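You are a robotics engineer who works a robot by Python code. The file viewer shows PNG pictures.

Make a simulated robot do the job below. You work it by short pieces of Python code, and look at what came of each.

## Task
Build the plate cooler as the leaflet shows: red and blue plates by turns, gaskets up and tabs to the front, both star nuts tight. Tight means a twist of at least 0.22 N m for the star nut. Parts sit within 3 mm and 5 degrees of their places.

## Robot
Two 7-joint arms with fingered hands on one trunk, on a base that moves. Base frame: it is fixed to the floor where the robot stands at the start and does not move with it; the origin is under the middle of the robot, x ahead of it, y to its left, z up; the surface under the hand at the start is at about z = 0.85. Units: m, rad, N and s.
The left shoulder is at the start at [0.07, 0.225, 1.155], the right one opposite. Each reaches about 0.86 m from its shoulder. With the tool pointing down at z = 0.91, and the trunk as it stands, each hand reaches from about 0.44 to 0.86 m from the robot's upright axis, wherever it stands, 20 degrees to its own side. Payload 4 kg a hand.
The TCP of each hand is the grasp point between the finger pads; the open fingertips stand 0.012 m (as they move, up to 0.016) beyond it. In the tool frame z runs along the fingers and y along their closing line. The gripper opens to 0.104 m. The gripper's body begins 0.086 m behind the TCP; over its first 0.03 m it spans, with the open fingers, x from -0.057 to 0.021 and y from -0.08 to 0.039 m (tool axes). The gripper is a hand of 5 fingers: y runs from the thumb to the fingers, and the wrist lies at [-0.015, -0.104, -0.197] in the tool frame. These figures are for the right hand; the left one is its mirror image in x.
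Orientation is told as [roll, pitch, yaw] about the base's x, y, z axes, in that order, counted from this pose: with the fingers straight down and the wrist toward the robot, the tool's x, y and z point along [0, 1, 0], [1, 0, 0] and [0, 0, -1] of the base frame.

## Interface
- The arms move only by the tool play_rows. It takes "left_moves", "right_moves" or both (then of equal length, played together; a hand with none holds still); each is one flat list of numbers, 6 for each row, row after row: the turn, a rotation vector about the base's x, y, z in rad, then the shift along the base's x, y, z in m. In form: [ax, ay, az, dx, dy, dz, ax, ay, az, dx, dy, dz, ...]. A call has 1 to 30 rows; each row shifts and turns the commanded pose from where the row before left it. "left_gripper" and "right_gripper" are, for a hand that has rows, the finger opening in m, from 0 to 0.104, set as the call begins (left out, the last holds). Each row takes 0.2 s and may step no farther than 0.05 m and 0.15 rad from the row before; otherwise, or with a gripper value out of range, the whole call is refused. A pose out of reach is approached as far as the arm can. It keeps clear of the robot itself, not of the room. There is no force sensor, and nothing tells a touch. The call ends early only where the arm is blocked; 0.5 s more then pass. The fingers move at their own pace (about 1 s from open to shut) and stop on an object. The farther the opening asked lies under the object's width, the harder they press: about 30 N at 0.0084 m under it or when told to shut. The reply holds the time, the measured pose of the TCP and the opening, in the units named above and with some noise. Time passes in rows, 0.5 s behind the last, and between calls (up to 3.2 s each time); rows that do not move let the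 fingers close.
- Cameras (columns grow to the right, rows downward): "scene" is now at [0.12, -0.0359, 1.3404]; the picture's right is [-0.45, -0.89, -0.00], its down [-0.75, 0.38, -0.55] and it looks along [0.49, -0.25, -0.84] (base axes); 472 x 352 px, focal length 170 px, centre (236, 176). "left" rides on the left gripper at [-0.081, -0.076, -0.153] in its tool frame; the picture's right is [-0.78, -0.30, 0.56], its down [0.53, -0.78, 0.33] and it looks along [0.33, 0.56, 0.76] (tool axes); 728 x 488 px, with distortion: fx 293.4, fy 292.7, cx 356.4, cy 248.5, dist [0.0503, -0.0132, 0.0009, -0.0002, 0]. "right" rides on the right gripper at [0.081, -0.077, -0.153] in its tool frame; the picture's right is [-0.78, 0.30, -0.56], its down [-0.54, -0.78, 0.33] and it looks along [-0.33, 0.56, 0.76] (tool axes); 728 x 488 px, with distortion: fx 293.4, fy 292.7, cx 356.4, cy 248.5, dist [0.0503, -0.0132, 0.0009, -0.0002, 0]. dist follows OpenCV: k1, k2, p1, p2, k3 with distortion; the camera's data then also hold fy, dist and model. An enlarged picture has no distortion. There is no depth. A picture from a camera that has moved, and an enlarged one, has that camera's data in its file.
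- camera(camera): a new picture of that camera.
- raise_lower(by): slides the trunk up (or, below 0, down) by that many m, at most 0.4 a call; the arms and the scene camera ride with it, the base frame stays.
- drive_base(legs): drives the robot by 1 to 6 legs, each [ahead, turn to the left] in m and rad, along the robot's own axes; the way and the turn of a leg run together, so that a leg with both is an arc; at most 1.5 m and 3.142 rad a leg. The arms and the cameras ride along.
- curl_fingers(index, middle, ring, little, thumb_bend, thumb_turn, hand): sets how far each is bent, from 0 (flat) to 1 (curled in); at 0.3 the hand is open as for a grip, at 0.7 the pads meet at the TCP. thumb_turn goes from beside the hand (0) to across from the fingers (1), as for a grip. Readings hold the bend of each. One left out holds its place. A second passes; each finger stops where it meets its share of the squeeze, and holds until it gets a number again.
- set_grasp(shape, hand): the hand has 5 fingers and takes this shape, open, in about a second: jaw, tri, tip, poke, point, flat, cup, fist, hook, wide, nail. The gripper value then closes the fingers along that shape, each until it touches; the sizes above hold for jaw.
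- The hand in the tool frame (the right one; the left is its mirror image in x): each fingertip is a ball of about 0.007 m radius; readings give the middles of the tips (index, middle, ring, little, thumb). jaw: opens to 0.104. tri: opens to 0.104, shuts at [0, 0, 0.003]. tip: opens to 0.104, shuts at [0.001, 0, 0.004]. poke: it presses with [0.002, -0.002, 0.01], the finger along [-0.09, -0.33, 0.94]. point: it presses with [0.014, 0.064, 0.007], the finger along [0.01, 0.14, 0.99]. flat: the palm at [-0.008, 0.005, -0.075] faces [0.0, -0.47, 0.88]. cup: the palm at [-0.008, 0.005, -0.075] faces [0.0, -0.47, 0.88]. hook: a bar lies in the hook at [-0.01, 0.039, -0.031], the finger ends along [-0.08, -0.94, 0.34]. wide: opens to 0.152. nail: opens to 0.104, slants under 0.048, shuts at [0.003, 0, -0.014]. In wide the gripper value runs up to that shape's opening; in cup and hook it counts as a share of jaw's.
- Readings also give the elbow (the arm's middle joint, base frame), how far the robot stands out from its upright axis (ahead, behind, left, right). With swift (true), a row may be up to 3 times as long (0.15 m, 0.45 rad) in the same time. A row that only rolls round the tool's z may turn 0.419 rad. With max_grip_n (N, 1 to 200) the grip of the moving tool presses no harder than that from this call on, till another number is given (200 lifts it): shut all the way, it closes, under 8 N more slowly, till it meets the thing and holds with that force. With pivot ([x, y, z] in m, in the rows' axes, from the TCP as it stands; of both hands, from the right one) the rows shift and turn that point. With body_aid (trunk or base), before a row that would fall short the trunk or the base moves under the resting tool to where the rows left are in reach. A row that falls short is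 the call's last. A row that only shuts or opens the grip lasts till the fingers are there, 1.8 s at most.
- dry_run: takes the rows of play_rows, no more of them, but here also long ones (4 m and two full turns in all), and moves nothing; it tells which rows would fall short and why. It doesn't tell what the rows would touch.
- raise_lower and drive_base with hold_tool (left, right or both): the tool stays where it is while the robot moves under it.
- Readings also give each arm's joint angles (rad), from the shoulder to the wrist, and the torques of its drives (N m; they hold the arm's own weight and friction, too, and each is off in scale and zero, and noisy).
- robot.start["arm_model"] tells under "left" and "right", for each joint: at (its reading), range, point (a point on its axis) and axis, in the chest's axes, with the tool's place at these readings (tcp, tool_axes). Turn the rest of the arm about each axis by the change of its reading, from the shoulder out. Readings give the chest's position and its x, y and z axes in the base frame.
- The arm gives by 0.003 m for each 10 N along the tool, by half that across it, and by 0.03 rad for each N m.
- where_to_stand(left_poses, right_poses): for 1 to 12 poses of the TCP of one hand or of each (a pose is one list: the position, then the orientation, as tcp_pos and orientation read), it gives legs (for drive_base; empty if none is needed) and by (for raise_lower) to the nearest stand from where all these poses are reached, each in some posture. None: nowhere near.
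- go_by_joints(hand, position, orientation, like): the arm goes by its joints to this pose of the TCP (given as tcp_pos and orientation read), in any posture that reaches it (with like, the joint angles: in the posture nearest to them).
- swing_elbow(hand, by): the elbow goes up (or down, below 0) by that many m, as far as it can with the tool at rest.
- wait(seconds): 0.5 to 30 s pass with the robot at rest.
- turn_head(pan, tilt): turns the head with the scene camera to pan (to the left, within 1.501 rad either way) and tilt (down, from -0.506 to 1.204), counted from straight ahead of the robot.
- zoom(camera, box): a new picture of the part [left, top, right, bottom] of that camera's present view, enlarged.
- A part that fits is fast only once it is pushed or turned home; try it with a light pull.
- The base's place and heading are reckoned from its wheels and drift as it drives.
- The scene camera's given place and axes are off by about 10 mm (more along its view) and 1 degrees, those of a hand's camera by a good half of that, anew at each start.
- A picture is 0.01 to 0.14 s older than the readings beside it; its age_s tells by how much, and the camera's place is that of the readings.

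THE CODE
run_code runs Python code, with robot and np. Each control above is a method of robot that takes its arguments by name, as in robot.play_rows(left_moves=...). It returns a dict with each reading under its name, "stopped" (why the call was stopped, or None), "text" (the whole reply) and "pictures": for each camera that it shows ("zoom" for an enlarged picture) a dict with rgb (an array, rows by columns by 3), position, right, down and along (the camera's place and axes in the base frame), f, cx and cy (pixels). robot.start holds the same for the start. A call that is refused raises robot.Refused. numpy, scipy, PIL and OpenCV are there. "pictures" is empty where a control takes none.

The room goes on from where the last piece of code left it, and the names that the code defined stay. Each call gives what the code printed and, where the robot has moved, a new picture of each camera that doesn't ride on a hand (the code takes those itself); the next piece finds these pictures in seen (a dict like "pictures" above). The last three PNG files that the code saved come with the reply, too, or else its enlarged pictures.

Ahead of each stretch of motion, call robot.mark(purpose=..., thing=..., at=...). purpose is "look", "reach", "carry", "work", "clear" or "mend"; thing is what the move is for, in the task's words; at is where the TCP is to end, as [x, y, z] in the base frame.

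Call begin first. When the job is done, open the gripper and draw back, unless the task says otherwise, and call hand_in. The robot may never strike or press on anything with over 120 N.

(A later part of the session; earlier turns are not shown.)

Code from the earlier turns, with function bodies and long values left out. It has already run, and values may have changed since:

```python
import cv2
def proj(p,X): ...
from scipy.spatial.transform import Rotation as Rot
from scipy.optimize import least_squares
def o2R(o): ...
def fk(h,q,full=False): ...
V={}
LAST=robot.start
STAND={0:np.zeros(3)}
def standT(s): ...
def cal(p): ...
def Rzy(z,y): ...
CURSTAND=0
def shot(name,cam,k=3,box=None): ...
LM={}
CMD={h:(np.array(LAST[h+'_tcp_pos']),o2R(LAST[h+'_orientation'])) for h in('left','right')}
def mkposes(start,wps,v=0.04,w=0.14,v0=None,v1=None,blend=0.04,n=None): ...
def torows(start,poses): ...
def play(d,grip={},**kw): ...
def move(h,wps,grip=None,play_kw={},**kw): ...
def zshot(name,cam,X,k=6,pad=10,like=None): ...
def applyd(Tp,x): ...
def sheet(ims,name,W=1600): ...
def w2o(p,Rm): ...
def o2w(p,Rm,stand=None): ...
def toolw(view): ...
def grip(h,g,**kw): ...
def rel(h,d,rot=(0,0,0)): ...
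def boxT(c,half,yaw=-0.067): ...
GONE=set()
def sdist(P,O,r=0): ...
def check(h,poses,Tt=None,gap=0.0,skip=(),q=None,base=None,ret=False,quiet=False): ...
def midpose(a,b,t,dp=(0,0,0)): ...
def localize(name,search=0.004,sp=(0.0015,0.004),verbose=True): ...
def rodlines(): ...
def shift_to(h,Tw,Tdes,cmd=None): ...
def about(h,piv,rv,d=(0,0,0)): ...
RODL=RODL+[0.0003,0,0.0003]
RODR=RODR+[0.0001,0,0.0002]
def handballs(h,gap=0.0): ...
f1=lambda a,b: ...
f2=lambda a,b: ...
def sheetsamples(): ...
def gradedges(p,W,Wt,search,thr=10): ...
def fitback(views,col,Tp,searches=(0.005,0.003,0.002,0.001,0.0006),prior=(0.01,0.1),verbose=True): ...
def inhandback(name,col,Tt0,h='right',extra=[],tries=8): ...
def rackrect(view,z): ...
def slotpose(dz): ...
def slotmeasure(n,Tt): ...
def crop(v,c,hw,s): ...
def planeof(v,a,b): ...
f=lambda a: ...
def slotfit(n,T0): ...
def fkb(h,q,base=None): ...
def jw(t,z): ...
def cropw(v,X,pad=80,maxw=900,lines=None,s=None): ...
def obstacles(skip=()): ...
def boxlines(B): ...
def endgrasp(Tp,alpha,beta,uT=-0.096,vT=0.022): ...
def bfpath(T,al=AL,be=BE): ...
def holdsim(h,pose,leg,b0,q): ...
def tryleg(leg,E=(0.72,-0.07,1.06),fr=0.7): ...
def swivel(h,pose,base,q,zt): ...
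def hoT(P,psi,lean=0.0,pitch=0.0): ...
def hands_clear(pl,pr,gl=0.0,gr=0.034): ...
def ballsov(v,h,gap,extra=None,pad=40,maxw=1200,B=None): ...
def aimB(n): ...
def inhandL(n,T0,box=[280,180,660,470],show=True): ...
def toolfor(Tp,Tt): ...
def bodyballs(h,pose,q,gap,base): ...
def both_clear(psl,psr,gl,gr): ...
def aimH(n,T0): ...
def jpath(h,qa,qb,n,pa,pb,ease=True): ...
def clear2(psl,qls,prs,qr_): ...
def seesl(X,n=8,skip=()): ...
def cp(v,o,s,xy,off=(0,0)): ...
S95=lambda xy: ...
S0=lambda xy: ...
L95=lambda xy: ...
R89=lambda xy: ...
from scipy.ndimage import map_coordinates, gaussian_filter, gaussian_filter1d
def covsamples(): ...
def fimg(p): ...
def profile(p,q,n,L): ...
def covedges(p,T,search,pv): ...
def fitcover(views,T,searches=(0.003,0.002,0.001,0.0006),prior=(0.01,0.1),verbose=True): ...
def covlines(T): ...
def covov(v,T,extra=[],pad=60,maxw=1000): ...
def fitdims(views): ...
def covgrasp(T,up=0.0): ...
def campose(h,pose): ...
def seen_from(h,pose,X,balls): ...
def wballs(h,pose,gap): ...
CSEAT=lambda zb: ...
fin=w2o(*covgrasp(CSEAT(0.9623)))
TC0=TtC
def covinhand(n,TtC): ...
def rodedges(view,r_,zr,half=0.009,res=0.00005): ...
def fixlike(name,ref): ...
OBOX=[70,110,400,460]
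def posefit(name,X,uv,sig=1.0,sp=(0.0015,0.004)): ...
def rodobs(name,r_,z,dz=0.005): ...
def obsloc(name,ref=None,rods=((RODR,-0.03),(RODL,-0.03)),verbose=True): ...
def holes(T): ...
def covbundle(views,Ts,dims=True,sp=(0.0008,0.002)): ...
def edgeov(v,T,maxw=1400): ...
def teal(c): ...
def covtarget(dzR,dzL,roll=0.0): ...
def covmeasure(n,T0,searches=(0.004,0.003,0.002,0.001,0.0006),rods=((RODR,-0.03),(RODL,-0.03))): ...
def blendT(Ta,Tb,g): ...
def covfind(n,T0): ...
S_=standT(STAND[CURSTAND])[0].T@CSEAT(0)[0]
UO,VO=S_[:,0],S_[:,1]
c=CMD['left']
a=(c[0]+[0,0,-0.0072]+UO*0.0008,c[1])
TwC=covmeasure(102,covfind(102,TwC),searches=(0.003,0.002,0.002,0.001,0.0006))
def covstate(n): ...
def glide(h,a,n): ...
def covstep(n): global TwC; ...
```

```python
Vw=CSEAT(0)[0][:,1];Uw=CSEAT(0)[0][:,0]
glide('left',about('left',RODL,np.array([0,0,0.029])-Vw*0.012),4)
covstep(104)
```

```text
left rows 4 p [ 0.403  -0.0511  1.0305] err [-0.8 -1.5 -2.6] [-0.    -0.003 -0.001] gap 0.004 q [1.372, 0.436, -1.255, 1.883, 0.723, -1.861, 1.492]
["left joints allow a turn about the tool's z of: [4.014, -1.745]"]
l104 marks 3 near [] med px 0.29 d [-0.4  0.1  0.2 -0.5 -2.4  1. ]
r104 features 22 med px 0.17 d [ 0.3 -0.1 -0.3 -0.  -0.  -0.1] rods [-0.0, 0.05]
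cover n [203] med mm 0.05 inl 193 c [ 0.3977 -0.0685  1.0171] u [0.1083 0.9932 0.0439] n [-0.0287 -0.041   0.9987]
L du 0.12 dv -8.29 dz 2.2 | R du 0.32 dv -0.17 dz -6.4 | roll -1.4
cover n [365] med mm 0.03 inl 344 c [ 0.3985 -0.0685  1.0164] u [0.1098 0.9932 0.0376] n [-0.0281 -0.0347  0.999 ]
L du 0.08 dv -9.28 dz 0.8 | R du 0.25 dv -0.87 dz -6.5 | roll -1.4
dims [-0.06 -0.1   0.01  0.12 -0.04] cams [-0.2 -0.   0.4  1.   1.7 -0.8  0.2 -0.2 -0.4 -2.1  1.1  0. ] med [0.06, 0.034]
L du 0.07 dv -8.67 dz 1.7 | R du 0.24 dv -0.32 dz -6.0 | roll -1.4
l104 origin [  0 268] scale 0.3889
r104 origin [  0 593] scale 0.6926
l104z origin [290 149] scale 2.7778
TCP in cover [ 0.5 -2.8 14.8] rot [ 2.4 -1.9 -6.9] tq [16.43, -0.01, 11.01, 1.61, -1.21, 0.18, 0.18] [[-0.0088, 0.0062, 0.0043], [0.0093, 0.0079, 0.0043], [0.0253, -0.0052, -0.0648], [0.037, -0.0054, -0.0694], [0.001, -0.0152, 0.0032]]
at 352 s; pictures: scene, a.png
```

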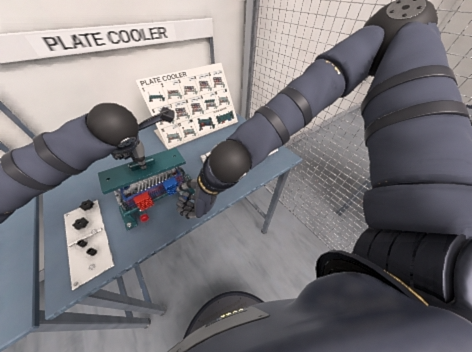

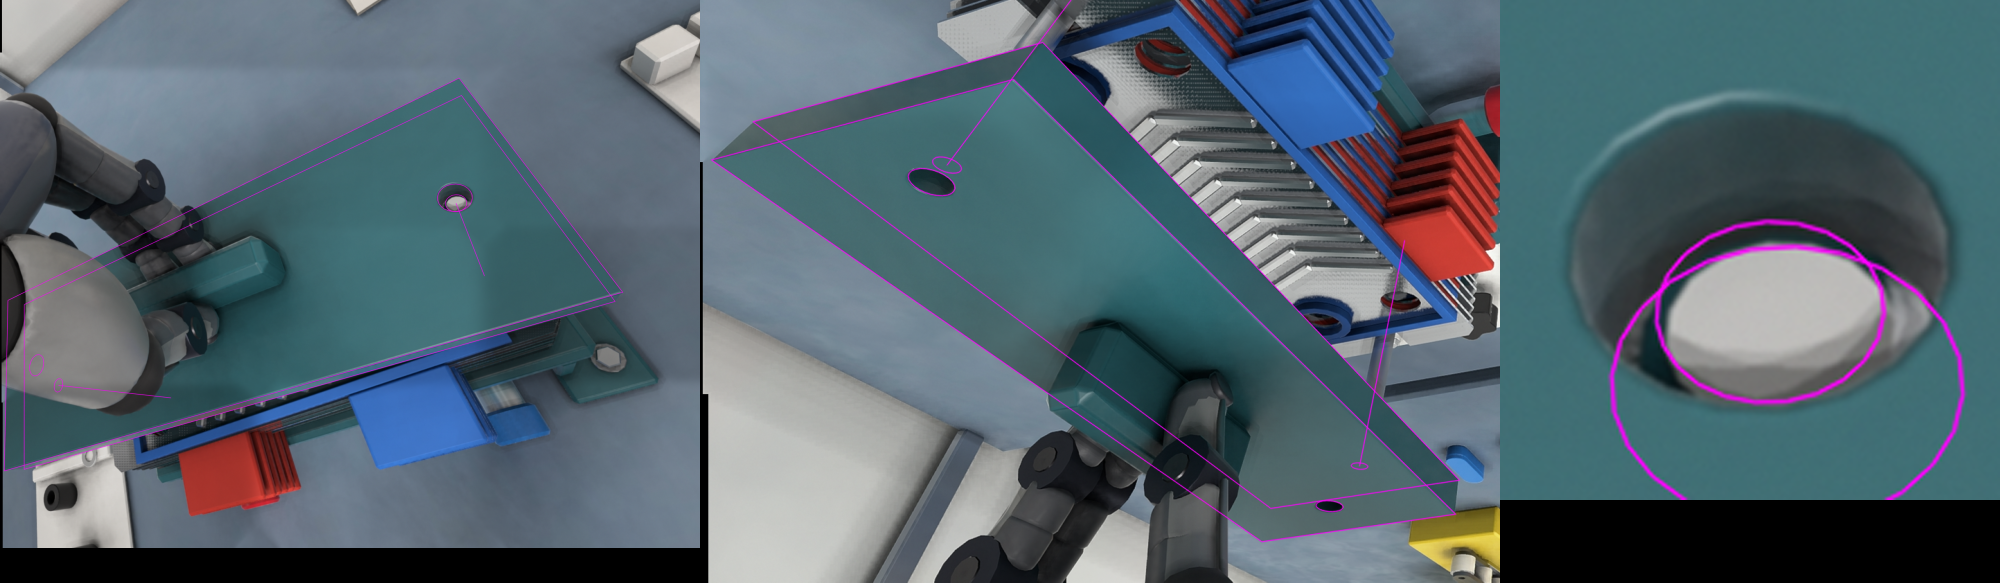

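```python
glide('left',about('left',RODR,np.array([0,0,0.047])+Vw*0.022),5)
covstep(105)
```

```text
left rows 5 p [ 0.3991 -0.0488  1.0325] err [-0.2 -0.1  1.5] [ 0.001  0.    -0.001] gap 0.0036 q [1.419, 0.45, -1.316, 1.899, 0.763, -1.85, 1.588]
["left joints allow a turn about the tool's z of: [4.189, -1.92]"]
l105 marks 2 near [] med px 0.16 d [-0.5  0.3  0.1 -0.9 -1.2 -0.6]
r105 features 22 med px 0.14 d [ 0.3 -0.1 -0.3 -0.1 -0.3 -0.3] rods [-0.0, 0.05]
cover n [203] med mm 0.05 inl 190 c [ 0.3951 -0.0672  1.0167] u [0.065  0.9978 0.0096] n [-0.0204 -0.0083  0.9998]
L du 1.02 dv -1.50 dz -1.5 | R du 0.86 dv -1.54 dz -3.6 | roll -1.1
cover n [366] med mm 0.03 inl 334 c [ 0.3944 -0.0672  1.0171] u [0.0656 0.9978 0.0045] n [-0.0208 -0.0031  0.9998]
L du 0.93 dv -0.89 dz -1.5 | R du 0.77 dv -0.83 dz -2.7 | roll -1.2
dims [-0.02 -0.11  0.01  0.11  0.  ] cams [-0.2  0.2 -0.3  0.6  1.4 -0.7 -0.4 -0.2  0.2 -1.3  0.7  0.6] med [0.046, 0.032]
L du 0.93 dv -1.16 dz -1.5 | R du 0.77 dv -1.06 dz -2.9 | roll -1.2
l105 origin [  0 265] scale 0.388
r105 origin [  0 611] scale 0.6734
l105z origin [289 148] scale 2.7778
TCP in cover [ 0.3 -3.4 14.5] rot [ 2.8 -1.3 -7. ] tq [15.92, -0.13, 11.23, 0.92, -1.2, 0.1, 0.08] [[-0.0088, 0.0062, 0.0043], [0.0079, 0.0081, 0.0041], [0.0253, -0.0052, -0.0648], [0.037, -0.0054, -0.0694], [0.001, -0.0152, 0.0032]]
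at 354 s; pictures: scene, a.png
```

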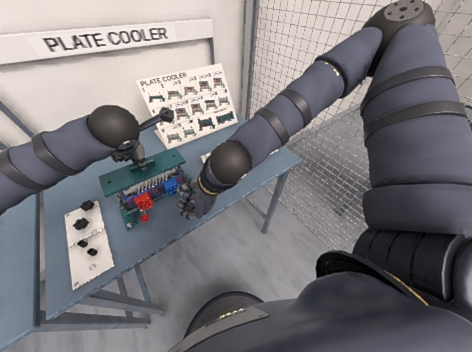

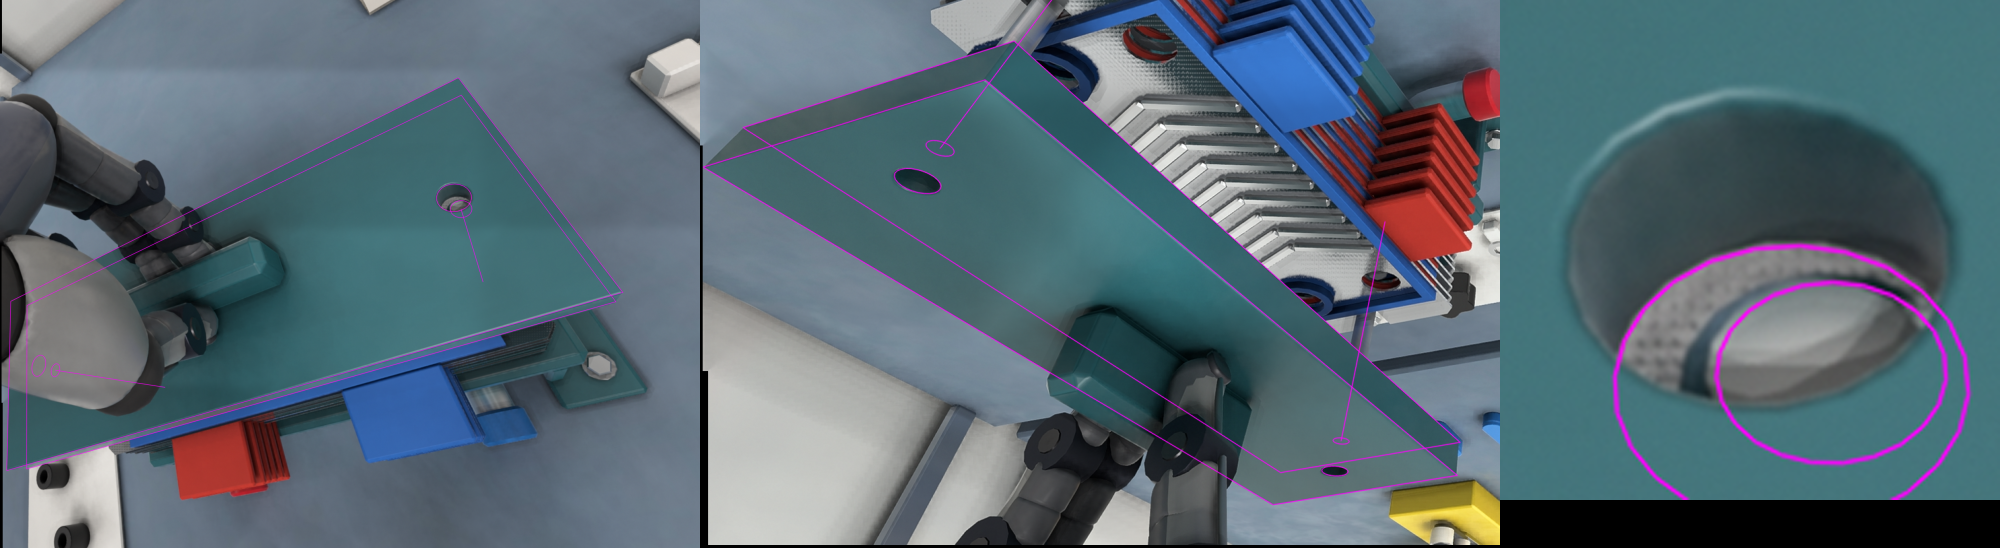

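```python
D=covtarget(-0.017,-0.017);a=shift_to('left',TwC,blendT(TwC,covtarget(-0.004,-0.0035),0.8));b=(a[0]-[0,0,0.013],a[1])
move('left',[a,b],v=0.005,v0=0.003,v1=0.004,blend=0.002)
def covL(n,T0):
    global TwC
    a='l%s'%n;shot(a,'left',3,[250,0,728,488]);localize(a);TwC,s=fitcover([a],T0,(0.005,0.003,0.002,0.001,0.0006));holes(TwC);covstate(n)
    shot('r%s'%n,'right',3,[30,110,400,488]);obsloc('r%s'%n,rods=())
    sheet([covov(a,TwC,rodlines(),pad=200,maxw=900),covov('r%s'%n,TwC,rodlines(),maxw=900)],'a.png',2050)
covL(106,D)
```

```text
left rows 3 p [ 0.3966 -0.0491  1.0167] err [-2.3  0.2 -0. ] [ 0.001  0.004 -0.005] gap 0.0035 q [1.391, 0.452, -1.321, 1.894, 0.756, -1.833, 1.592]
["left joints allow a turn about the tool's z of: [4.189, -1.571]"]
l106 marks 7 near [] med px 0.06 d [-0.8 -0.4 -0.   0.8 -1.7 -2.3]
cover n [176] med mm 0.05 inl 148 c [ 0.3933 -0.0685  1.0007] u [0.0579 0.9983 0.0099] n [-0.0294 -0.0082  0.9995]
L du -0.35 dv 0.75 dz -17.5 | R du -0.49 dv -0.64 dz -19.6 | roll -1.7
TCP in cover [ 1.2 -2.7 16.8] rot [ 1.2 -1.7 -6.7] tq [15.88, 0.21, 10.89, 1.53, -1.17, 0.18, 0.15] [[-0.0088, 0.0062, 0.0043], [0.0079, 0.0081, 0.0041], [0.0248, -0.004, -0.0655], [0.0367, -0.0051, -0.0717], [0.001, -0.0152, 0.0032]]
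r106 features 22 med px 0.13 d [ 0.2  0.  -0.3 -0.1  0.2 -0.1] rods []
l106 origin [  0 318] scale 0.6424
r106 origin [  5 377] scale 0.9923
at 355 s; pictures: scene, a.png
```

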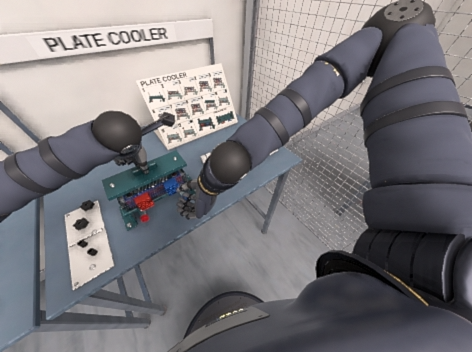

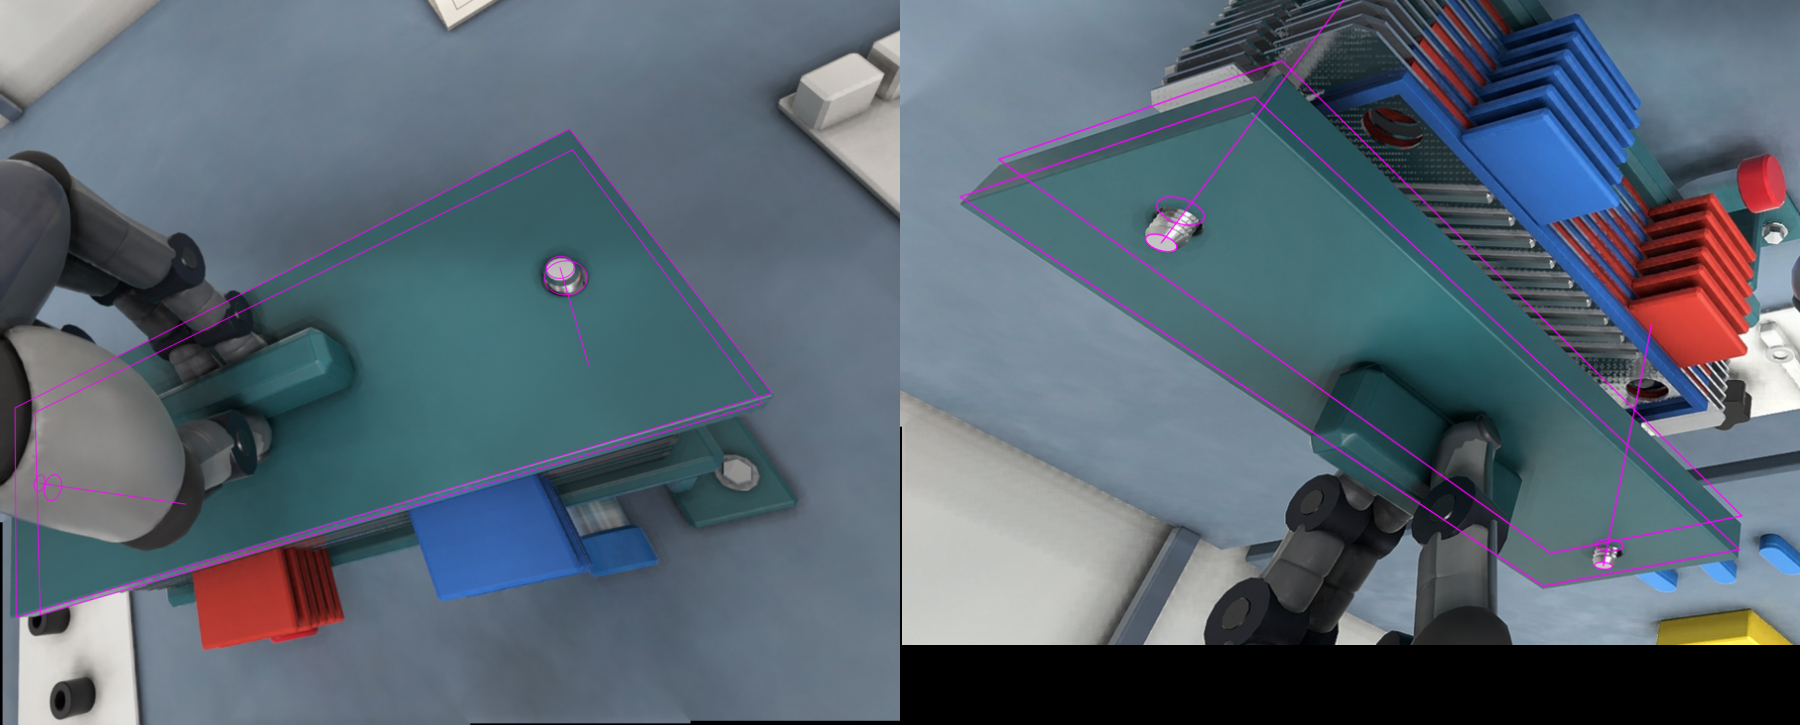

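```python
move('left',[rel('left',[0.0005,0,-0.031])],v=0.009,v0=0.005,v1=0.003)
print(LAST['left_joint torques'])
shot('r107','right',4,[30,110,400,488]);obsloc('r107',rods=((RODR,-0.025),(RODL,-0.025)));shot('l107','left',3,[250,0,728,488]);localize('l107')
TwC,s=fitcover(['r107'],CSEAT(0.9623),(0.004,0.003,0.002,0.001,0.0006));holes(TwC)
sheet([covov('r107',TwC,rodlines(),pad=200,maxw=1100),covov('l107',TwC,rodlines(),pad=200,maxw=800)],'a.png',2050)
```

```text
left rows 4 p [ 0.3983 -0.0489  0.9871] err [-1.1  0.4  1.4] [ 0.     0.001 -0.003] gap 0.0037 q [1.337, 0.456, -1.353, 1.888, 0.7, -1.792, 1.609]
["left joints allow a turn about the tool's z of: [4.189, -1.571]"]
[13.1, -0.19, 8.39, 2.02, -0.57, 0.23, 0.13]
r107 features 24 med px 0.23 d [ 0.6  0.1 -0.2 -0.  -0.5 -0.6] rods [-0.75, 0.08]
l107 marks 5 near [] med px 0.05 d [-0.4 -0.   0.9 -1.4 -2.2 -1. ]
cover n [313] med mm 0.03 inl 293 c [ 0.3934 -0.0685  0.9734] u [ 0.0602  0.9982 -0.0037] n [0.0025 0.0036 1.    ]
L du -0.57 dv 0.83 dz -46.0 | R du -0.72 dv -0.12 dz -45.6 | roll 0.1
r107 origin [  2 289] scale 0.8185
l107 origin [  0 314] scale 0.5686
at 357 s; pictures: scene, a.png
```

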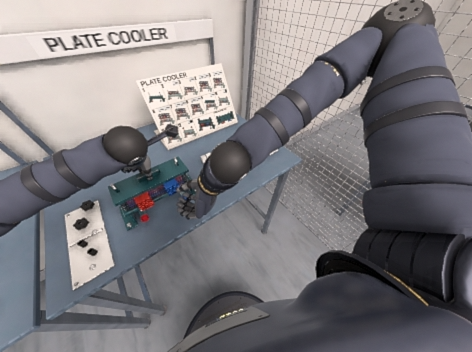

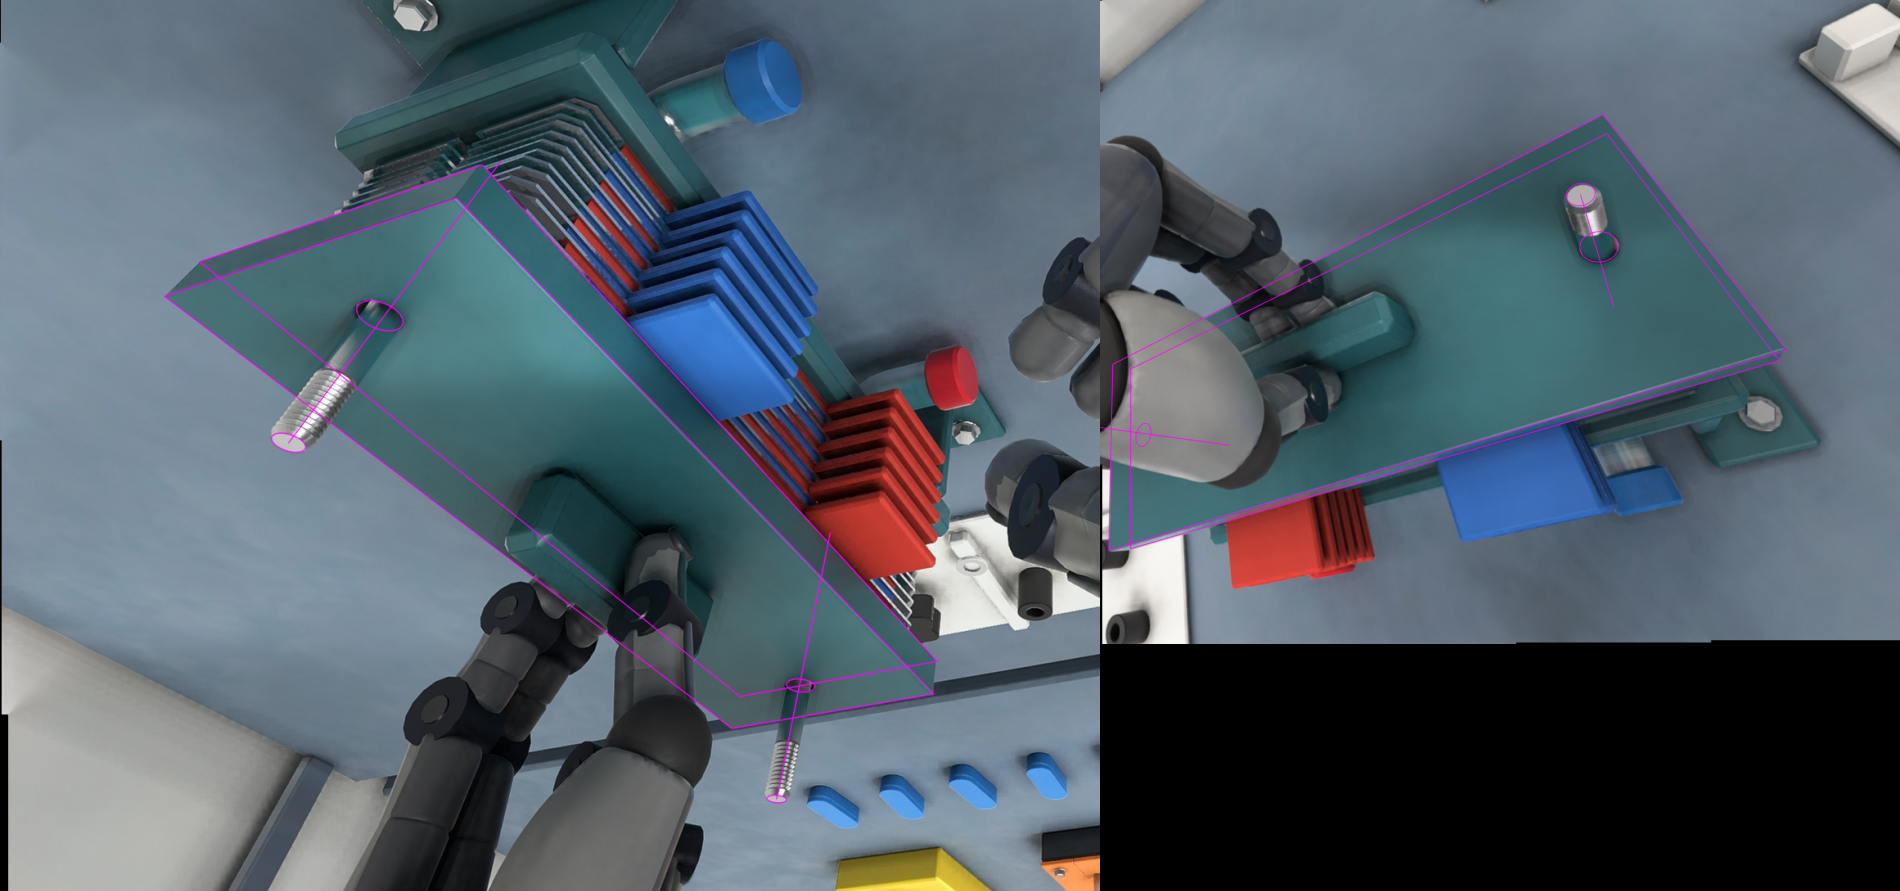

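```python
TCOV=TwC
for k in('pRR','pRF','pLR','pLF'):LM.pop(k,None)
_obst3=obstacles
PARTS={'sl1':([0.3832,0.1808,0.8637],[.009,.009,.0107]),'sl2':([0.3385,0.165,0.8637],[.009,.009,.0107]),'w1':([0.4027,0.1469,0.862],[.007,.007,.001]),'nut1':([0.5175,0.1407,0.864],[.018,.018,.011]),'nut2':([0.4537,0.1703,0.864],[.018,.018,.011])}
def obstacles(skip=()):
    O=_obst3(skip);O.pop('tray',None);O['trayp']=boxT([0.404,0.171,0.8515],[.134,.05,.0015]);O['trib']=boxT([0.4043,0.172,0.857],[.005,.045,.0043])
    for k,(c,hf) in PARTS.items():
        if k not in GONE:O[k]=boxT(c,hf)
    O['cov']=(TCOV[0],TCOV[1]-[0,0,0.006],np.array([.115,.04,.006]));O['handle']=(TCOV[0],TCOV[1]+[0,0,0.011],np.array([.035,.007,.011]));O['feet']=boxT([0.394,-0.068,0.853],[.055,.137,.003])
    return {k:v for k,v in O.items() if k not in skip}
_hb=handballs;SHAPE={'left':'tri','right':'jaw'}
def handballs(h,gap=0.0):
    B=_hb(h,gap)
    if SHAPE[h]=='jaw':return B
    B=B.copy();sx=-1 if h=='left' else 1
    B[0:12,0]=sx*0.009;B[12:24,0]=-sx*0.009
    for i0,x in((24,-0.025),(36,-0.037)):
        B[i0:i0+12,:3]=np.c_[np.full(12,sx*x),np.interp(np.arange(12),[0,3,7,11],[-0.006,-0.01,0.008,0.028]),np.interp(np.arange(12),[0,3,7,11],[-0.056,-0.038,-0.033,-0.08])]
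    return B
def down(P,yaw):
    return np.array(P,float),Rzy(np.array([0,0,-1.]),np.array([np.cos(yaw),np.sin(yaw),0]))
SLH=0.021
cl=CMD['left'];g=w2o(*down([0.3385,0.165,0.8715],np.radians(-70)));pre=(g[0]+[0,0,0.04],g[1])
ps=mkposes(cl,[(cl[0]+[0,0,0.05],midpose(cl,g,0.05)[1]),(np.array([0.375,0.06,1.065]),midpose(cl,g,0.5)[1]),(pre[0]+[0,-0.005,0.07],g[1]),pre],blend=0.05,v=0.04,v0=0.012)
qg=check('left',ps+[g],None,gap=0.032,skip=('sl2','handle'));print(robot.dry_run(left_moves=torows(cl,ps+[g]).ravel().tolist())['text'].split('\n')[0])
for r_,yw in((RODR,-80),(RODL,-60)):
    hov=w2o(*down(r_+[0,0,0.03],np.radians(yw)));fin=w2o(*down(r_+[0,0,-0.016],np.radians(yw)))
    check('left',mkposes(g,[(g[0]+[0,0,0.12],g[1]),(np.array([0.37,0.08,1.07]),hov[1]),hov,fin],blend=0.06),None,gap=0.016,q=qg,skip=('sl2','rodL','rodR'))
```

```text
rows 15 near: [('hand', 'trayp', 7, 14), ('hand', 'table', 10, 14), ('hand', 'cov', 17, 0), ('hand', 'sl1', 20, 14), ('hand', 'stack', 29, 0), ('hand', 'w1', 33, 14), ('hand', 'rodL', 34, 6), ('hand', 'trib', 35, 14), ('hand', 'tabs-1', 38, 0)]
  ik err max 0.0000 margin 0.25 q end [ 1.06  1.39 -1.43  2.05  1.55 -0.67 -0.38]
every row is in reach
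rows 15 near: [('hand', 'cov', 7, 14), ('hand', 'stack', 19, 14), ('hand', 'sl1', 26, 0), ('hand', 'handle', 27, 14), ('hand', 'trayp', 32, 0), ('hand', 'table', 35, 0), ('hand', 'tabs-1', 36, 14), ('hand', 'w1', 46, 0), ('hand', 'trib', 48, 0)]
  ik err max 0.0000 margin 0.38 q end [ 1.37  0.41 -1.3   1.52  1.4  -1.1  -0.04]
rows 11 near: [('hand', 'cov', 7, 10), ('hand', 'stack', 18, 10), ('hand', 'handle', 25, 10), ('hand', 'sl1', 26, 0), ('hand', 'trayp', 31, 0), ('hand', 'table', 34, 0), ('hand', 'tabs1', 41, 10), ('hand', 'w1', 45, 0), ('hand', 'trib', 48, 0)]
  ik err max 0.0000 margin 0.38 q end [ 1.28  0.96 -1.23  1.94  1.32 -1.09  0.21]
at 357 s; pictures: scene
```

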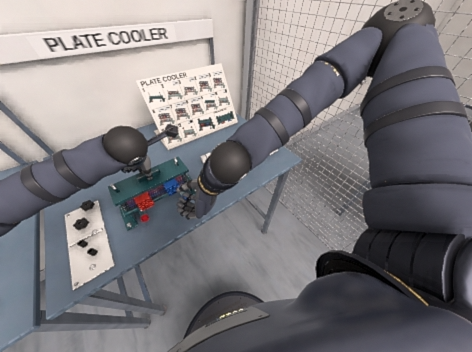

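```python
def dark(c):return (c.max(-1)<75)&(c.max(-1)-c.min(-1)<14)
MOD={'sleeve':dict(circ=[(0.009,0.021,'top',-1,dark),(0.009,0.0,'bot',-1,dark),(0.0043,0.021,'top',1,dark)],cyl=[(0.009,0.002,0.019,dark)])}
def revsamples(mod,T,cam):
    """T=(centre of the bottom face, axis). Returns object-frame points, tangents, inward directions, colour tests"""
    Rm,t=T;o=Rm.T@(cam-t);az=np.arctan2(o[1],o[0]);rho=np.hypot(o[0],o[1]);S=[]
    for r,z,kind,side,test in mod['circ']:
        lim=np.arccos(min(r/rho,1))-0.1
        ths=np.arange(0,2*np.pi,np.pi/20) if kind=='top' else np.linspace(-lim,lim,21) if kind=='bot' else np.pi+np.linspace(-lim,lim,21)
        for th in az+ths:
            c,s=np.cos(th),np.sin(th);S.append(([r*c,r*s,z],[-s,c,0],[side*c,side*s,0],test))
    for r,z0,z1,test in mod['cyl']:
        for sg in(1,-1):
            th=az+sg*np.arccos(min(r/rho,1));c,s=np.cos(th),np.sin(th)
            for z in np.arange(z0,z1+1e-6,0.001):S.append(([r*c,r*s,z],[0,0,1],[-c,-s,0],test))
    return [np.array([s[i] for s in S],float) for i in range(3)]+[[s[3] for s in S]]
def findgen(v,P,Tg,In,tests,T,search,gmin=2.0,mask=None):
    p=cal(V[v]);Rm,t=T;X=P@Rm.T+t;dist=np.linalg.norm(p['position']-X,axis=1);q=proj(p,X);H_,W_=p['rgb'].shape[:2]
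    ok=(q[:,0]>12)&(q[:,1]>12)&(q[:,0]<W_-12)&(q[:,1]<H_-12)
    if mask is not None:
        d=(X-p['position'])/dist[:,None];b=mask[:,:3]-p['position'];s=d@b.T;ok&=~(((b**2).sum(1)[None]-s**2<mask[:,3]**2)&(s<dist[:,None]+0.002)).any(1)
    i=np.where(ok)[0]
    if not len(i):return P[i],q[i],q[i]
    tg=proj(p,X[i]+Tg[i]@Rm.T*0.0005)-q[i];tg/=np.linalg.norm(tg,axis=1)[:,None];n=np.c_[-tg[:,1],tg[:,0]]
    n*=np.sign(((proj(p,X[i]+In[i]@Rm.T*0.0005)-q[i])*n).sum(1))[:,None]
    ppm=p['f']/dist[i];L=int(np.ceil(search*ppm.max()))+6;s,C=profile(V[v],q[i],n,L);Cg=255*(np.maximum(C,0)/255)**0.6
    G=np.linalg.norm(gaussian_filter1d(Cg,1.5,axis=1,order=1),axis=2)*2;tl=np.stack([tests[k](C[j]) if tests[k] else np.ones(len(s),bool) for j,k in enumerate(i)]);tin=np.zeros_like(tl);tin[:,:-6]=tl[:,6:]
    Gm=G*(np.abs(s)[None]<=search*ppm[:,None]+0.5)*tin*np.exp(-0.5*(s[None]/(search*ppm[:,None]+1))**2)
    j=np.clip(Gm.argmax(1),1,len(s)-2);k=np.arange(len(i));g0,g1,g2=G[k,j-1],G[k,j],G[k,j+1];good=(Gm[k,j]>gmin)&(g1>=0.97*g0)&(g1>=0.97*g2)
    off=s[j]+np.clip(0.25*(g0-g2)/np.minimum(g0-2*g1+g2,-1e-6),-0.5,0.5)
    return P[i[good]],(q[i]+off[:,None]*n)[good],n[good]
def tipmask(v,r=0.0075):
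    st=V[v]['st'];F=np.array(st['left_fingertips']);p,Rm=toolw(v) if V[v]['cam']=='left' else o2w(np.array(st['left_tcp_pos']),o2R(st['left_orientation']));B=[]
    for k in(0,1,4):
        d=np.array([0,0.45 if k<4 else -0.45,-0.9])
        for s in(0,0.006,0.012,0.018):B.append(list(p+Rm@(F[k]+d*s))+[r])
    return np.array(B)
def fitrev(views,mod,T,searches=(0.003,0.002,0.001,0.0005),prior=(0.005,0.15),usemask=True,verbose=True,T0=None):
    mod=MOD[mod];ps=[cal(V[v]) for v in views];T0=T0 or T;M=[tipmask(v) if usemask else None for v in views]
    def rho(z):
        r=np.array([np.log1p(z),1/(1+z),-1/(1+z)**2]);r[0,-6:]=z[-6:];r[1,-6:]=1;r[2,-6:]=0;return r
    for s in searches:
        E=[findgen(v,*revsamples(mod,T,p['position']),T,s,mask=m) for v,p,m in zip(views,ps,M)];sc=max(0.0001,s/6)
        def res(x):
            Rm,t=applyd(T,x);r=[((proj(p,P@Rm.T+t)-q)*n).sum(1)*np.linalg.norm(t-p['position'])/p['f']/sc for p,(P,q,n) in zip(ps,E) if len(P)]
            return np.concatenate(r+[(t-T0[1])/prior[0],Rot.from_matrix(Rm@T0[0].T).as_rotvec()/prior[1]])
        o=least_squares(res,np.zeros(6),loss=rho,x_scale=[1e-3]*3+[1e-2]*3);T=applyd(T,o.x)
    r=o.fun[:-6]*sc*1e3;inl=int((np.abs(r)<0.2).sum());fitrev.E=dict(zip(views,E))
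    if verbose:print('rev n',[len(e[0]) for e in E],'med mm %.2f'%np.median(np.abs(r)),'inl',inl,'c',np.round(T[1],4),'axis',np.round(T[0][:,2],3))
    return T,inl
def revov(v,mod,T,half=0.024,size=640,extra=[],gam=0.6):
    p=cal(V[v]);c=T[1]+T[0][:,2]*0.008;uv=proj(p,c)[0];hw=half*p['f']/((c-p['position'])@p['along']);s=size/(2*hw);M=np.array([[s,0,size/2-s*uv[0]],[0,s,size/2-s*uv[1]]])
    im=cv2.warpAffine(p['rgb'],M,(size,size),flags=cv2.INTER_CUBIC);im=(255*(im/255.)**gam).astype(np.uint8);f=lambda q:np.round((q@M[:,:2].T+M[:,2])*16).astype(np.int32)
    if mod:
        for q in f(proj(p,revsamples(MOD[mod],T,p['position'])[0]@T[0].T+T[1])):cv2.circle(im,(int(q[0]),int(q[1])),20,(255,0,255),-1,cv2.LINE_AA,4)
    for ln in extra:cv2.polylines(im,[f(proj(p,ln))],False,(255,255,0),1,cv2.LINE_AA,4)
    cv2.putText(im,v+' o %.1f %.1f s %.3f'%(-M[0,2]/s,-M[1,2]/s,s),(5,16),0,0.5,(255,255,0),1);revov.M[v]=M;return im
revov.M={}
I3=np.eye(3)
out=rel('left',[0,0,0.05]);robot.mark(purpose='clear',thing='cover',at=out[0].tolist())
grip('left',0.032)
robot.mark(purpose='reach',thing='sleeve 1',at=g[0].tolist())
play({'left':ps})
shot('l108','left',6,[300,230,480,400])
T_,s=fitrev(['l108'],'sleeve',(I3,np.array([0.3385,0.165,0.853])),searches=(0.005,0.003,0.002,0.001,0.0005),prior=(np.array([0.005,0.005,0.0005]),0.004))
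sheet([revov('l108','sleeve',T_,half=0.04,size=900)],'a.png')
```

```text
left rows 1 p [ 0.399  -0.05    0.9883] err [-0.4 -0.7  2.6] [-0.001  0.003 -0.002] gap 0.0326 q [1.337, 0.456, -1.351, 1.885, 0.702, -1.791, 1.607]
["left joints allow a turn about the tool's z of: [4.189, -1.571]"]
tips [[-0.0086, 0.0224, 0.0039], [0.0086, 0.023, 0.0039], [0.0245, -0.007, -0.0549], [0.0365, -0.0078, -0.0623], [-0.0005, -0.0249, 0.0028]] bend [0.58, 0.58, 0.95, 0.96, 0.58, 1.0]
left rows 14 p [0.3342 0.1797 0.9102] err [-0.2 -1.5 -1.3] [ 0.003 -0.003 -0.   ] gap 0.0314 q [0.976, 1.414, -1.223, 2.094, 1.576, -0.789, -0.346]
["left joints allow a turn about the tool's z of: [3.142, -2.618]"]
rev n [89] med mm 0.11 inl 56 c [0.3387 0.1652 0.852 ] axis [-0.004 -0.003  1.   ]
at 363 s; pictures: scene, a.png
```

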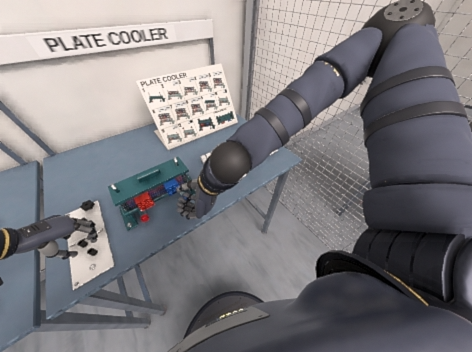

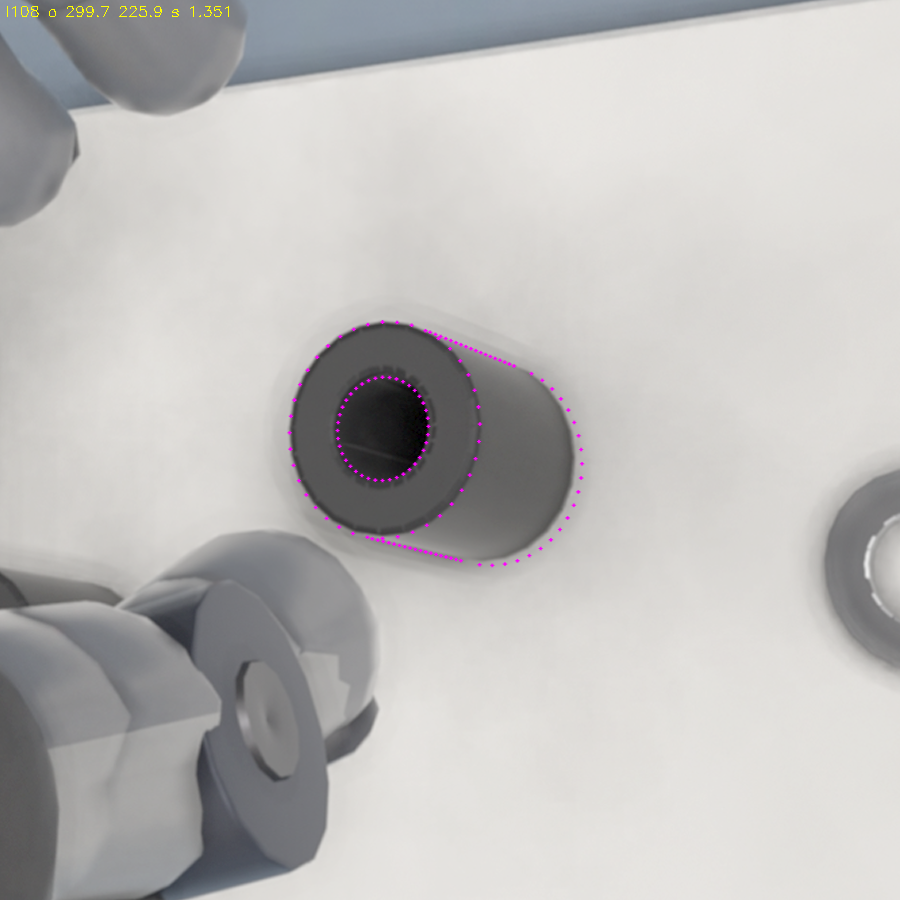

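```python
def dark(c):return (c.max(-1)<115)&(c.max(-1)-c.min(-1)<14)
SLH=0.020
MOD['sleeve']=dict(circ=[(0.009,SLH,'top',-1,dark),(0.009,0.0,'bot',-1,dark)],cyl=[(0.009,0.002,0.018,dark)])
T_,s=fitrev(['l108'],'sleeve',(I3,np.array([0.3385,0.165,0.854])),searches=(0.003,0.002,0.001,0.0005),prior=(np.array([0.005,0.005,0.0005]),0.004))
def aimat(view,P,Rm):
    tl=toolw(view);d=P-tl[0];print('to go',np.round(d*1e3,1));return w2o(o2w(*CMD['left'])[0]+d,Rm)
Rg=o2w(*CMD['left'])[1]
gS=aimat('l108',T_[1]+[0,0,SLH-0.002]-Rg[:,1]*0.0016,Rg)
move('left',[(gS[0]+[0,0,0.02],gS[1]),gS],v=0.02,blend=0.01)
grip('left',0.0,max_grip_n=10);GONE.add('sl2')
robot.mark(purpose='carry',thing='sleeve 1',at=w2o(RODR+[0,0,-0.016],I3)[0].tolist())
move('left',[rel('left',[0,0,0.04])],v=0.025,v0=0.008,v1=0.02)
LBOX=[330,190,460,310]
def revinhand(n,mod,Tt,**kw):
    a='l%s'%n;shot(a,'left',6,LBOX);tl=toolw(a)
    T_,s=fitrev([a],mod,(tl[1]@Tt[0],tl[0]+tl[1]@Tt[1]),searches=(0.003,0.002,0.001,0.0005),prior=(0.002,0.15),**kw)
    Tt=(tl[1].T@T_[0],tl[1].T@(T_[1]-tl[0]));print('in tool: bottom',np.round(Tt[1]*1e3,1),'axis',np.round(Tt[0][:,2],3),LAST['left_fingertips'])
    sheet([revov(a,mod,T_,size=800)],'a.png');return Tt,T_
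FLIP=np.diag([1.,-1,-1])
TtS,TwS=revinhand(109,'sleeve',(FLIP,np.array([0,0.0016,SLH-0.002])))
```

```text
rev n [91] med mm 0.05 inl 86 c [0.3395 0.1647 0.8517] axis [-0.014  0.004  1.   ]
to go [ -0.1   2.8 -41.2]
left rows 3 p [0.3336 0.1841 0.8712] err [-0.6  0.2  0.9] [ 0.005 -0.002 -0.   ] gap 0.0314 q [0.902, 1.388, -1.262, 2.044, 1.536, -0.7, -0.387]
["left joints allow a turn about the tool's z of: [3.142, -2.793]"]
left rows 1 p [0.3335 0.1841 0.8716] err [-0.7  0.2  1.3] [ 0.003 -0.003 -0.   ] gap 0.0105 q [0.902, 1.388, -1.262, 2.046, 1.534, -0.7, -0.386]
["left joints allow a turn about the tool's z of: [3.142, -2.793]"]
tips [[-0.0081, 0.0135, 0.0038], [0.0096, 0.009, 0.0032], [0.0246, -0.0075, -0.0598], [0.0358, -0.0063, -0.0651], [-0.0012, -0.0118, 0.0026]] bend [0.64, 0.68, 0.98, 0.99, 0.66, 1.0]
left rows 3 p [0.3335 0.186  0.9115] err [-0.7  2.1  1.2] [ 0.003 -0.003  0.002] gap 0.0098 q [0.956, 1.428, -1.204, 2.093, 1.593, -0.789, -0.367]
["left joints allow a turn about the tool's z of: [3.142, -2.618]"]
rev n [38] med mm 0.01 inl 34 c [0.3387 0.1649 0.8922] axis [-0.041 -0.014  0.999]
in tool: bottom [-0.6  1.9 18.7] axis [-0.039 -0.001 -0.999] [[-0.0081, 0.0135, 0.0038], [0.0096, 0.009, 0.0032], [0.0247, -0.0047, -0.0662], [0.0366, -0.0053, -0.0695], [0.0004, -0.0117, 0.0024]]
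at 367 s; pictures: scene, a.png
```

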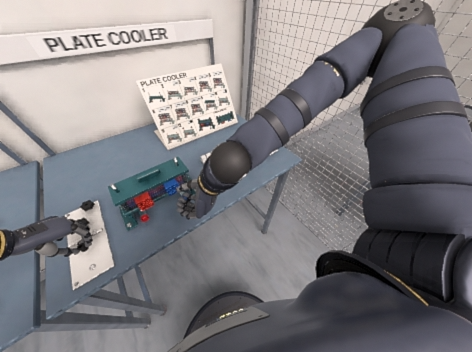

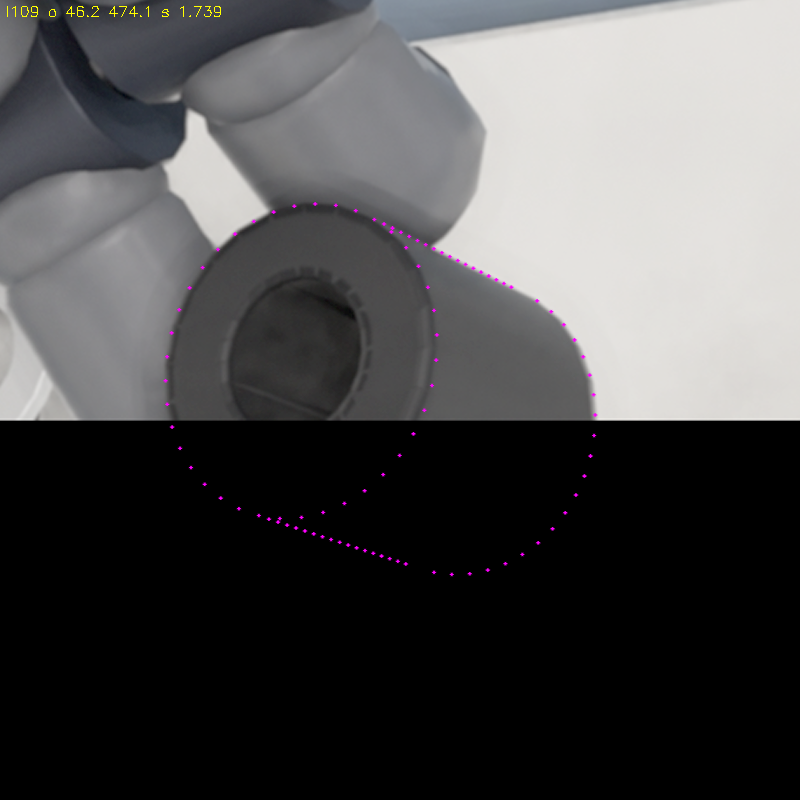

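```python
LBOX=[315,250,435,380]
TtS,TwS=revinhand(109,'sleeve',TtS)
def uptool(Tt,P,yaw):
    """tool pose that puts the held part upright with its bottom centre at P"""
    R0=down(P,yaw)[1];ax=R0@Tt[0][:,2];rv=np.cross(ax,[0,0,1.]);Rm=Rot.from_rotvec(rv/max(np.linalg.norm(rv),1e-9)*np.arcsin(np.linalg.norm(rv))).as_matrix()@R0
    return np.array(P)-Rm@Tt[1],Rm
cl=CMD['left'];hov=w2o(*uptool(TtS,RODR+[0,0,0.012],np.radians(-78)))
ps=mkposes(cl,[(cl[0]+[0.005,-0.02,0.12],midpose(cl,hov,0.2)[1]),(np.array([0.365,0.03,1.075]),midpose(cl,hov,0.7)[1]),(hov[0]+[0,0.01,0.025],hov[1]),hov],blend=0.07,v=0.04,v0=0.02,v1=0.008)
check('left',ps,None,gap=0.016);print(robot.dry_run(left_moves=torows(cl,ps).ravel().tolist())['text'].split('\n')[0])
O=obstacles();print([round((min(sdist((o2w(*p_)[0]+o2w(*p_)[1]@TtS[1])[None],O).values())-0.009)*1e3) for p_ in ps])
```

```text
rev n [59] med mm 0.02 inl 54 c [0.3388 0.1649 0.8921] axis [-0.041 -0.015  0.999]
in tool: bottom [-0.6  2.  18.8] axis [-0.04  -0.    -0.999] [[-0.0081, 0.0135, 0.0038], [0.0096, 0.009, 0.0032], [0.0247, -0.0047, -0.0662], [0.0366, -0.0053, -0.0695], [0.0004, -0.0117, 0.0024]]
rows 14 near: [('hand', 'rodR', 20, 13), ('hand', 'rodL', 48, 5), ('hand', 'handle', 50, 13)]
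  ik err max 0.0000 margin 0.40 q end [ 1.43  0.4  -1.25  1.5   1.46 -1.18 -0.  ]
every row is in reach
[46, 77, 93, 79, 61, 45, 45, 53, 48, 44, 40, 23, 11, 1]
at 367 s; pictures: scene, a.png
```

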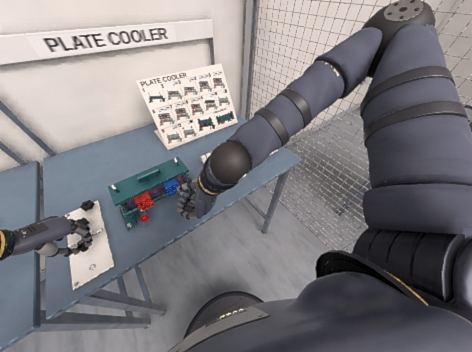

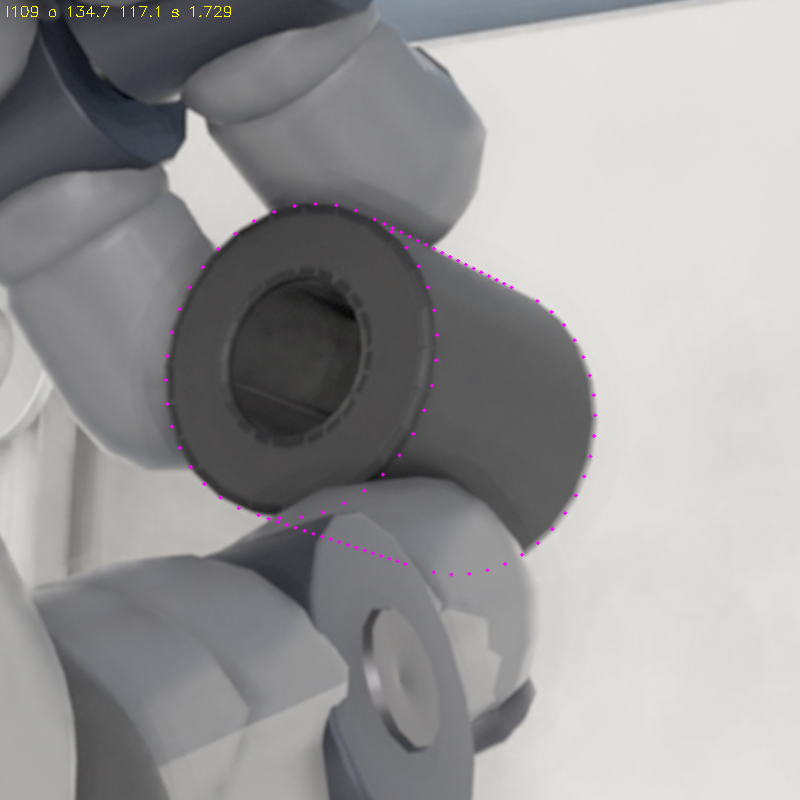

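```python
def leftloc(name,searches=(0.004,0.002,0.001,0.0006),sp=(0.0015,0.004),verbose=True):
    p=V[name];P=covsamples()[0]@TCOV[0].T+TCOV[1]
    def rho(z):
        r=np.array([np.log1p(z),1/(1+z),-1/(1+z)**2]);r[0,-6:]=z[-6:];r[1,-6:]=1;r[2,-6:]=0;return r
    for s in searches:
        i,q,n=covedges(cal(p),TCOV,s,p);sc=max(0.00012,s/8)
        def res(d):
            pp=dict(p);pp['d']=d;pp=cal(pp)
            return np.concatenate([((proj(pp,P[i])-q)*n).sum(1)*np.linalg.norm(P[i]-pp['position'],axis=1)/pp['f']/sc,d[:3]/sp[0],d[3:]/sp[1]])
        o=least_squares(res,p['d'],loss=rho,x_scale=1e-3);p['d']=o.x
    if verbose:print(name,'on cover: n',len(i),'med mm %.2f'%(np.median(np.abs(o.fun[:-6]))*sc*1e3),'d',np.round(p['d']*1e3,1))
def rodcyl(r_,z0=-0.034):
    t=np.linspace(0,2*np.pi,24);return [r_+np.c_[0.003*np.cos(t),0.003*np.sin(t),0*t],r_+np.c_[0.004*np.cos(t),0.004*np.sin(t),0*t-0.0155],np.array([r_,r_+[0,0,z0]])]
def revmeasure(n,mod,r_,Tt,zrod=(-0.013,-0.005),searches=(0.002,0.001,0.0005),new=True):
    a,b='l%s'%n,'r%s'%n
    if new:
        shot(a+'w','left',3,[250,60,728,488]);leftloc(a+'w');shot(a,'left',6,[315,215,500,380]);V[a]['d']=V[a+'w']['d'].copy()
        shot(b+'w','right',3,OBOX);obsloc(b+'w',rods=())
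        zshot(b,'right',np.array([r_+[0,0,0.04],r_-[0,0,0.03]]),6,pad=25,like=b+'w');fixlike(b,b+'w')
    tl=toolw(a);T0=(tl[1]@Tt[0],tl[0]+tl[1]@Tt[1])
    Ta,s=fitrev([a],mod,T0,searches,prior=(0.001,0.1),verbose=False)
    T_,s=fitrev([a,b],mod,Ta,(0.003,)+tuple(searches),prior=(0.003,0.15))
    d=T_[1]-r_;offs=[rodedges(v,r_,zrod) for v in(a,b)]
    print('rod offsets (left, right view)',[(round(o[0]*1e3,2),round(o[1]*1e3,2)) for o in offs])
    print('left only',np.round((Ta[1]-r_)*1e3,2),'BOTH: bottom - tip',np.round(d*1e3,2),'tilt deg',np.round(np.degrees(T_[0][:2,2]),1))
    Tt=(tl[1].T@T_[0],tl[1].T@(T_[1]-tl[0]));print('in tool',np.round(Tt[1]*1e3,1),np.round(Tt[0][:,2],3),'tq',LAST['left_joint torques'])
    sheet([revov(v,mod,T_,half=0.034,size=900,extra=rodcyl(r_)) for v in(a,b)],'a.png',1900);return Tt,T_
play({'left':ps})
TtS,TwS=revmeasure(110,'sleeve',RODR,TtS)
```

```text
left rows 14 p [ 0.3938 -0.1441  1.0397] err [-0.3 -2.5  0.9] [ 0.002 -0.003  0.004] gap 0.0099 q [1.452, 0.405, -1.265, 1.497, 1.475, -1.175, 0.005]
["left joints allow a turn about the tool's z of: [1.396, -2.793]"]
l110w on cover: n 128 med mm 0.02 d [ 0.   0.7 -0.7 -0.7 -6.   1.3]
r110w features 27 med px 0.23 d [ 0.7 -0.1 -0.8 -0.5 -0.6 -0.6] rods []
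rev n [60, 51] med mm 0.06 inl 81 c [ 0.3877 -0.1634  1.023 ] axis [-0.003 -0.009  1.   ]
rod offsets (left, right view) [(np.float64(0.15), np.float64(8.0)), (np.float64(-0.07), np.float64(7.85))]
left only [ 0.69 -2.02 13.81] BOTH: bottom - tip [ 0.1  -1.72 14.91] tilt deg [-0.2 -0.5]
in tool [-0.6  1.9 18.6] [-0.038  0.01  -0.999] tq [14.82, 0.52, 9.18, 1.26, -0.1, 0.59, 0.12]
at 370 s; pictures: scene, a.png
```

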